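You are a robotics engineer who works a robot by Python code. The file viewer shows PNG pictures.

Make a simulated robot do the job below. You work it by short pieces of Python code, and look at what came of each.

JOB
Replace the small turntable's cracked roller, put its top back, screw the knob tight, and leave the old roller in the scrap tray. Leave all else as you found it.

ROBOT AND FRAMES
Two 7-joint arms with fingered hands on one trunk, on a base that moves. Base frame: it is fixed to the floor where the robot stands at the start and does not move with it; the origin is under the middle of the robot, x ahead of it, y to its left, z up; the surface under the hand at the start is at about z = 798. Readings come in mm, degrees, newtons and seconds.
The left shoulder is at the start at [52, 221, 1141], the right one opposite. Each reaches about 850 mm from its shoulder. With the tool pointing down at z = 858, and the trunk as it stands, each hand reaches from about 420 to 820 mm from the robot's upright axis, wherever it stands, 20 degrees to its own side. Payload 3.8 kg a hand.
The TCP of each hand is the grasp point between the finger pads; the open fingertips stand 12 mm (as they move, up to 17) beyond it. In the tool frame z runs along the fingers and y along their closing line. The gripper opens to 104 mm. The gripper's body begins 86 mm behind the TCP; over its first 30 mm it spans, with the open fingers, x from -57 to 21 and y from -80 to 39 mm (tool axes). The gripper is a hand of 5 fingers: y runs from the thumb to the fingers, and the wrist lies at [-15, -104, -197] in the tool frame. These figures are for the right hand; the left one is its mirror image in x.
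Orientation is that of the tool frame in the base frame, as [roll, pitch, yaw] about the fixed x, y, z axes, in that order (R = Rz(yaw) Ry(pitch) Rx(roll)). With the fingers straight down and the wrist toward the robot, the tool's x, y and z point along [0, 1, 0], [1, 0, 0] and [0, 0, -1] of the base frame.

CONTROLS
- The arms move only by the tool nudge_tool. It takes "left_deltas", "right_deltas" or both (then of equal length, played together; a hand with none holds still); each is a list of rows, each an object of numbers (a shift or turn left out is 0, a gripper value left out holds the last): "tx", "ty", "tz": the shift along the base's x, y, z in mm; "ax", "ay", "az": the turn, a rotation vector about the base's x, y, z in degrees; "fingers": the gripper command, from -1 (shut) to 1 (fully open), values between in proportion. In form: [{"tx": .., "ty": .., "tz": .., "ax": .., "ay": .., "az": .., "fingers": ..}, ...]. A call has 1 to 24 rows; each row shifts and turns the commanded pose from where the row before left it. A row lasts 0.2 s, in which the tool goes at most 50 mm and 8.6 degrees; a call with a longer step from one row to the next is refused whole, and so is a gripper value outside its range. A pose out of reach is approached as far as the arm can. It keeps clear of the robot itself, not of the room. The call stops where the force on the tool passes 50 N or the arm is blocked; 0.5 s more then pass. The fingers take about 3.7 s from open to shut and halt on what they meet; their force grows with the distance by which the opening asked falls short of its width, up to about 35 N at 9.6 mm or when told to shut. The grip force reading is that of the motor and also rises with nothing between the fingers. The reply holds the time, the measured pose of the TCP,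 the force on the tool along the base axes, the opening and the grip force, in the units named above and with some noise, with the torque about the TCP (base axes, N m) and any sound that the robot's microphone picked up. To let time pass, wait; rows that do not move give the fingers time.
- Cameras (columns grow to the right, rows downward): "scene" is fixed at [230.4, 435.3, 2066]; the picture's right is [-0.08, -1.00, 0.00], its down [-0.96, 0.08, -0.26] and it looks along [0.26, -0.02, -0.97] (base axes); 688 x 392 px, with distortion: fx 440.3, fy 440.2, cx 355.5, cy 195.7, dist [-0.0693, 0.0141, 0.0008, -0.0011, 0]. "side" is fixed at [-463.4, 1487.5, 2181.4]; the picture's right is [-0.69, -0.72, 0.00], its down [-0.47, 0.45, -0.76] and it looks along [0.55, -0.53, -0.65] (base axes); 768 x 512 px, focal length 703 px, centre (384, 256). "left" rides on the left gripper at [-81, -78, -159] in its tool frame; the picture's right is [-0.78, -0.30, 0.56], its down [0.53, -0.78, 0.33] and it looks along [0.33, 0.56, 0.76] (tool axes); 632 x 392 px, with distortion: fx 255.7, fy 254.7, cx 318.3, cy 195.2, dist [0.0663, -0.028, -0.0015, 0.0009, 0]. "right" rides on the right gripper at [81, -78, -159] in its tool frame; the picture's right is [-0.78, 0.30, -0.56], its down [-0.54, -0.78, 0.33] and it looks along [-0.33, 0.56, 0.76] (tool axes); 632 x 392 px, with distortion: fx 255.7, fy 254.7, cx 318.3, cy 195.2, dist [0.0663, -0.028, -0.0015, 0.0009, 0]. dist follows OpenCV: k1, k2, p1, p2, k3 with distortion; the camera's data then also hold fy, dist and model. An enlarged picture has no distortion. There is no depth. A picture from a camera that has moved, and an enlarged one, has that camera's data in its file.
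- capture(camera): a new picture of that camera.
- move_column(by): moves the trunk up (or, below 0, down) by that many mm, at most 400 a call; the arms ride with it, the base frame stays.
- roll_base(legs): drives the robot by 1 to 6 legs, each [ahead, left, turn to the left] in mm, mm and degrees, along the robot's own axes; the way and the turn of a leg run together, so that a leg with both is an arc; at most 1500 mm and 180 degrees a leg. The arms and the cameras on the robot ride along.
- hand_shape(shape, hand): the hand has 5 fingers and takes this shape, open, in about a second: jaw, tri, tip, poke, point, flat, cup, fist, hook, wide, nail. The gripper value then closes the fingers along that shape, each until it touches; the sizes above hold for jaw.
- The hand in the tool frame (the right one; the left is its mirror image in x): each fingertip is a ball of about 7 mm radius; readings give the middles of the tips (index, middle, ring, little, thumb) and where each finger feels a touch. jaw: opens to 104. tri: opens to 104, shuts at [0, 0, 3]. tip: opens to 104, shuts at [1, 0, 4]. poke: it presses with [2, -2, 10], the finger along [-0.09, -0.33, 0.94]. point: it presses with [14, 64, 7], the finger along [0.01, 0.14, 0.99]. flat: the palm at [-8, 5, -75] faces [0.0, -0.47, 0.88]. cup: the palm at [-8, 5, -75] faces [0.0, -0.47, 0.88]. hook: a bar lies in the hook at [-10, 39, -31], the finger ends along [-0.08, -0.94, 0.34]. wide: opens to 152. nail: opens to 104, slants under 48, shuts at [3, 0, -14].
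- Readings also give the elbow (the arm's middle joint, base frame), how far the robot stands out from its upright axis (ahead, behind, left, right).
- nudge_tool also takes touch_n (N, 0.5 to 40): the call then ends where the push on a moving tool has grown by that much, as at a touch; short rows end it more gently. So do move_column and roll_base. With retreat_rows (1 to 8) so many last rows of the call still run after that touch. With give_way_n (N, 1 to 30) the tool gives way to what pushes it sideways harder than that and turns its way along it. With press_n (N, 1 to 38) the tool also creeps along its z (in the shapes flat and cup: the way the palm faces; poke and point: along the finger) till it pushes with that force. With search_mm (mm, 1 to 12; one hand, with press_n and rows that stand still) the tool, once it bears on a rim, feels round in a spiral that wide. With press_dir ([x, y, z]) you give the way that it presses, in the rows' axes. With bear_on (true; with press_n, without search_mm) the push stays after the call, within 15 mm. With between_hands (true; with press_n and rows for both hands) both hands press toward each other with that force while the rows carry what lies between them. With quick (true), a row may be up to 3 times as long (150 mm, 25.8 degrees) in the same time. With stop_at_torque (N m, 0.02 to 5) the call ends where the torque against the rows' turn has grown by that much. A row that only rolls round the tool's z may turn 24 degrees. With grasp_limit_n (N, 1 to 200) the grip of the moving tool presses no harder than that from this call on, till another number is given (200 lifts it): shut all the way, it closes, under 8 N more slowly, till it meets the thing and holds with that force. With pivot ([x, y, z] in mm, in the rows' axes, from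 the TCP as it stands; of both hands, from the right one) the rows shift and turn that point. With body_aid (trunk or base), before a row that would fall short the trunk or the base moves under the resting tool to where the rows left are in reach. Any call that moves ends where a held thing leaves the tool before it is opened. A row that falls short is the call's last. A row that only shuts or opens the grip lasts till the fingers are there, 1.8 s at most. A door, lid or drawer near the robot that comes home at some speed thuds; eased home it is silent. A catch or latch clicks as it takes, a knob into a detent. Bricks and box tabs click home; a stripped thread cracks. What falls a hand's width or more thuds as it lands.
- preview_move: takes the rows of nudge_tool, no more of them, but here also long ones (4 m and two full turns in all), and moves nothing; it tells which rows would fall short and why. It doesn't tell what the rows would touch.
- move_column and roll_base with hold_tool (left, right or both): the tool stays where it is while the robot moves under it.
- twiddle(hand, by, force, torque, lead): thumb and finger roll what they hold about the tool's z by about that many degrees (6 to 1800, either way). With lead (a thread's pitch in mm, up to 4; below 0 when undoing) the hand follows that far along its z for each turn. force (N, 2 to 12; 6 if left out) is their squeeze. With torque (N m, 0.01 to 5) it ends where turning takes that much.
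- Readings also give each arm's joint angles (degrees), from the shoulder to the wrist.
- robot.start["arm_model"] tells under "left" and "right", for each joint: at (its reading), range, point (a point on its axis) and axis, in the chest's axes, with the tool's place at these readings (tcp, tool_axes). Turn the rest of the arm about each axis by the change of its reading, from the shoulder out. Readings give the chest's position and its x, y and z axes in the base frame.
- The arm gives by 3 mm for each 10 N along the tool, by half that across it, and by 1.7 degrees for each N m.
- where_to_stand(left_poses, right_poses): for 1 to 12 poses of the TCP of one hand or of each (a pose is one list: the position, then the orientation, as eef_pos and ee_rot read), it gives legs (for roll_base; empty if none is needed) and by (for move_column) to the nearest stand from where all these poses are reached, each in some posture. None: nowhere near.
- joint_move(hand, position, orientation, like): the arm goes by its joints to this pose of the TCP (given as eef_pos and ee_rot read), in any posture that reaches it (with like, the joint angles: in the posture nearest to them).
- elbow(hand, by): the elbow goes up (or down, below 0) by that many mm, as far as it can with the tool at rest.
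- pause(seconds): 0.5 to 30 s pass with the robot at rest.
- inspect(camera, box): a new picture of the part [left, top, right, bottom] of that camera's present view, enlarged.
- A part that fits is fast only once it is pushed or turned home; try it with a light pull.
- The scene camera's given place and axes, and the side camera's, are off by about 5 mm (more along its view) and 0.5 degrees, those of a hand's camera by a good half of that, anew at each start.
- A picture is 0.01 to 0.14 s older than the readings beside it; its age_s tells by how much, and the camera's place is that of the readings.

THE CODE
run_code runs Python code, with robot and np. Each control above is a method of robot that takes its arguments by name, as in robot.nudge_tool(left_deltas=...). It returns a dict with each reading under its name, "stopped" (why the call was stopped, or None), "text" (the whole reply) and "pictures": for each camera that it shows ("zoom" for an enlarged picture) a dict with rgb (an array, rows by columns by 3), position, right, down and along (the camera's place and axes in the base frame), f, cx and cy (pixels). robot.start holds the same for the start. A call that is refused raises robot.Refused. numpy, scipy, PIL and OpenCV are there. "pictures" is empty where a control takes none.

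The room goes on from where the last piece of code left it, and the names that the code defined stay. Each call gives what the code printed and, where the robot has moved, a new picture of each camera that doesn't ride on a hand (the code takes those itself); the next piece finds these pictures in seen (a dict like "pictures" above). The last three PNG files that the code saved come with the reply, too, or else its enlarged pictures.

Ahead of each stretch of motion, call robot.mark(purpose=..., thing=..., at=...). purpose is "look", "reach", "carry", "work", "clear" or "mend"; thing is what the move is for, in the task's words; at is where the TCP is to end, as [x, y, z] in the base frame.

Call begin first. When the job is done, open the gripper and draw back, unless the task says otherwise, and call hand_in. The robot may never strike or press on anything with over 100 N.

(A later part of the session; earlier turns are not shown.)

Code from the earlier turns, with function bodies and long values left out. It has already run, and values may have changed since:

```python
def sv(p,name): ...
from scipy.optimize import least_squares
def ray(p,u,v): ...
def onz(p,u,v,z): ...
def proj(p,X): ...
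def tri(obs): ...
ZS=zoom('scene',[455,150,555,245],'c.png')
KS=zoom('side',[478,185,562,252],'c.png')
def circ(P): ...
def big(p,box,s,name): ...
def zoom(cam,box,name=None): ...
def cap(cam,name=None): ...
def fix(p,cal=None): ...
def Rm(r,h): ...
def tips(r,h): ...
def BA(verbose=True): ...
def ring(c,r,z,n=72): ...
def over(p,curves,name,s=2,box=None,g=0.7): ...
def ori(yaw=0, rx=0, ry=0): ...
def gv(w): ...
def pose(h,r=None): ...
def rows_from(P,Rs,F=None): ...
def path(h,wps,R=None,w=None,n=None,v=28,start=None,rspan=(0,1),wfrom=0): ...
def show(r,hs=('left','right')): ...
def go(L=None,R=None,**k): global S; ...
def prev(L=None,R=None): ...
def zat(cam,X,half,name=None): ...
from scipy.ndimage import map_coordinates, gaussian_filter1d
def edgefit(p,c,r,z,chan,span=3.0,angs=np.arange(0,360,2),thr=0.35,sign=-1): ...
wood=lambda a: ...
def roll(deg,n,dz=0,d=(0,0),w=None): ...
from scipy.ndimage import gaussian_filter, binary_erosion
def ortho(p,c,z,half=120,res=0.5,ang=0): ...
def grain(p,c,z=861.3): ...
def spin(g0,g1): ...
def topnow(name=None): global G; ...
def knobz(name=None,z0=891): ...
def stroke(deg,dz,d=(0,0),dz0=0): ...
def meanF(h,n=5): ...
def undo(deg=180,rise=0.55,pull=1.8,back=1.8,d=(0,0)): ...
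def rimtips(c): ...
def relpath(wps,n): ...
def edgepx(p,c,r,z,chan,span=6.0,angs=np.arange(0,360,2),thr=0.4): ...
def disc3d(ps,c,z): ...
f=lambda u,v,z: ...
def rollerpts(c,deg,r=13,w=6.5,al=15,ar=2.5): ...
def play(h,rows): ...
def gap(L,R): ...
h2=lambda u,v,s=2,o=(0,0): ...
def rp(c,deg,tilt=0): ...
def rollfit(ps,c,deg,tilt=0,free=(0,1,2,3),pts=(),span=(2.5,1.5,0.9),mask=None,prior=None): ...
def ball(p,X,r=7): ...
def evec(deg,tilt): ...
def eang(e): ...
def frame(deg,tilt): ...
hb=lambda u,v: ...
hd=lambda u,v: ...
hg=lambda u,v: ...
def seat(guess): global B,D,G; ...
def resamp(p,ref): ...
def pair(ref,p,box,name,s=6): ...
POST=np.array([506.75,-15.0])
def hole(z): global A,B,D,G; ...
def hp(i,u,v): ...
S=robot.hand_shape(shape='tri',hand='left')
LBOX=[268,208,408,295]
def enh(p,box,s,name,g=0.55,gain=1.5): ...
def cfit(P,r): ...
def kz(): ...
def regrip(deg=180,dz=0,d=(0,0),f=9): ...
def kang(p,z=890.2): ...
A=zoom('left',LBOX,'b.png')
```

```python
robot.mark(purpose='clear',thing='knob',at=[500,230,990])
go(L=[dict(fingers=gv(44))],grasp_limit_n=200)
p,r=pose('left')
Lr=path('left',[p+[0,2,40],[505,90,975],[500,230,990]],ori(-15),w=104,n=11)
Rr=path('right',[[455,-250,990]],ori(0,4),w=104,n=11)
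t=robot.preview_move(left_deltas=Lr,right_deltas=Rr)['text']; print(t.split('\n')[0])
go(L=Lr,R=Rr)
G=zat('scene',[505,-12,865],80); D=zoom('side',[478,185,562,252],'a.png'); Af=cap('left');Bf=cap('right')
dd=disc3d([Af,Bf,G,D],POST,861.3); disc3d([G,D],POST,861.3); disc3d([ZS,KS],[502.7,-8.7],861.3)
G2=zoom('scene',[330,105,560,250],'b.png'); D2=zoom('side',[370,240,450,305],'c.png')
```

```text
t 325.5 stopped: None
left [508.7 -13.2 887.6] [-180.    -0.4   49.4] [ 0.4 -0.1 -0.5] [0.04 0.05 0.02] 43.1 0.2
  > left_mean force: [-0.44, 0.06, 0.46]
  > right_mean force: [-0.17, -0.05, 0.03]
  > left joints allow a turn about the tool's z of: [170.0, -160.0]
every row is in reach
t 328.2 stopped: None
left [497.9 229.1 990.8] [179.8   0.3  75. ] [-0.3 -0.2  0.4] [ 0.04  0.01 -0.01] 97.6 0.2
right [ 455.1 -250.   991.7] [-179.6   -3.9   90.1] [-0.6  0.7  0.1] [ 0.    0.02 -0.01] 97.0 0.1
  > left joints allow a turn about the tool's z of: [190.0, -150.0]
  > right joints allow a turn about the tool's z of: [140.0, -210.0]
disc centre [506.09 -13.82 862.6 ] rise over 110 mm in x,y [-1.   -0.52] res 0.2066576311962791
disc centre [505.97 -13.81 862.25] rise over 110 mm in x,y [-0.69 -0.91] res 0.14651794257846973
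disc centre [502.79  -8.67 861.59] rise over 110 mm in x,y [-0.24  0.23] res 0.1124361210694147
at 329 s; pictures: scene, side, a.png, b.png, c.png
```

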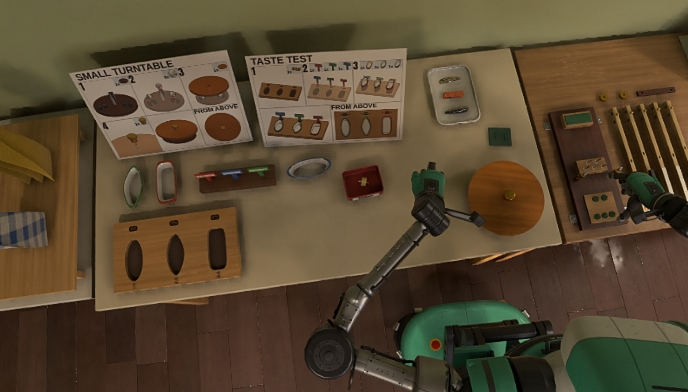

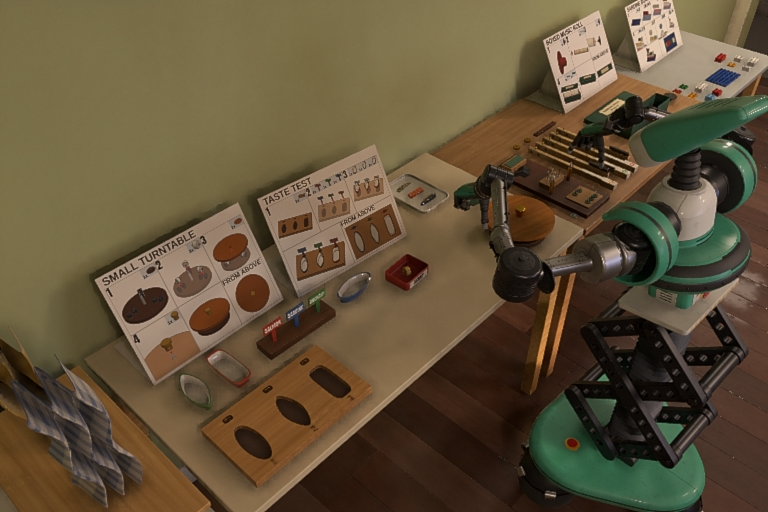

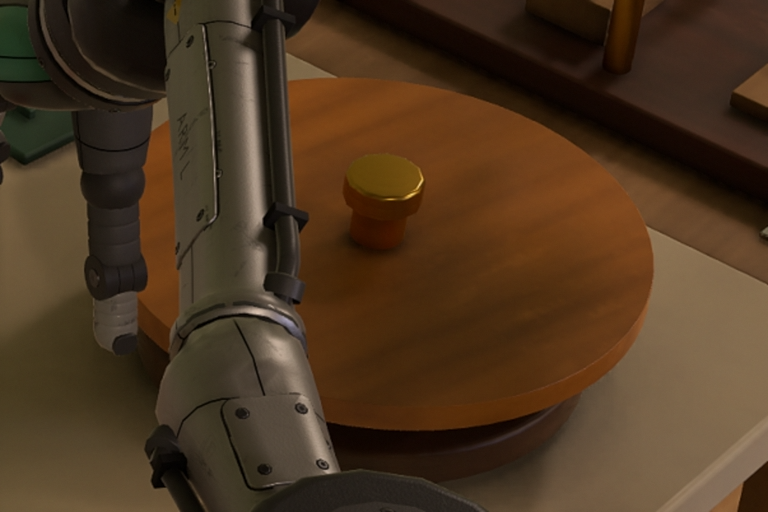

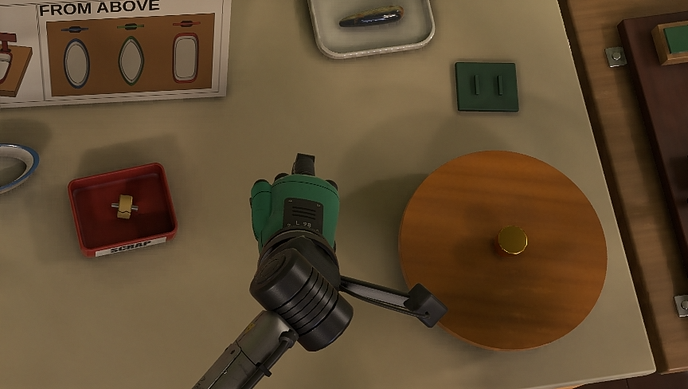

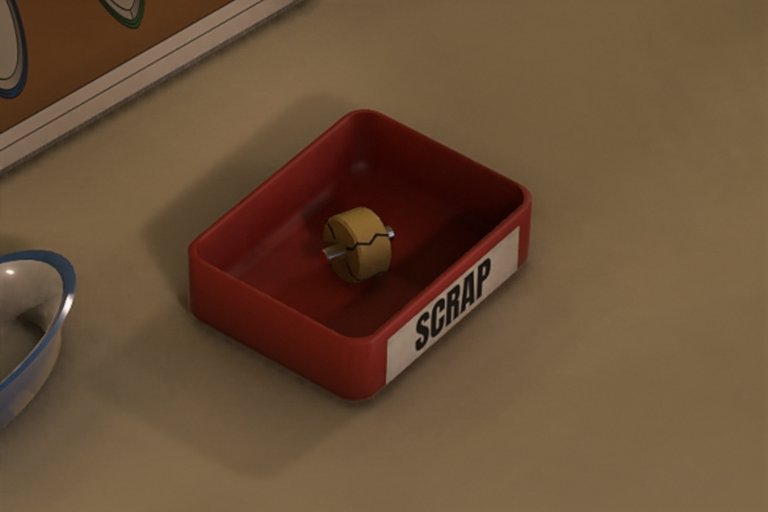

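Request:
hand_in()

```text
Handed in.
```

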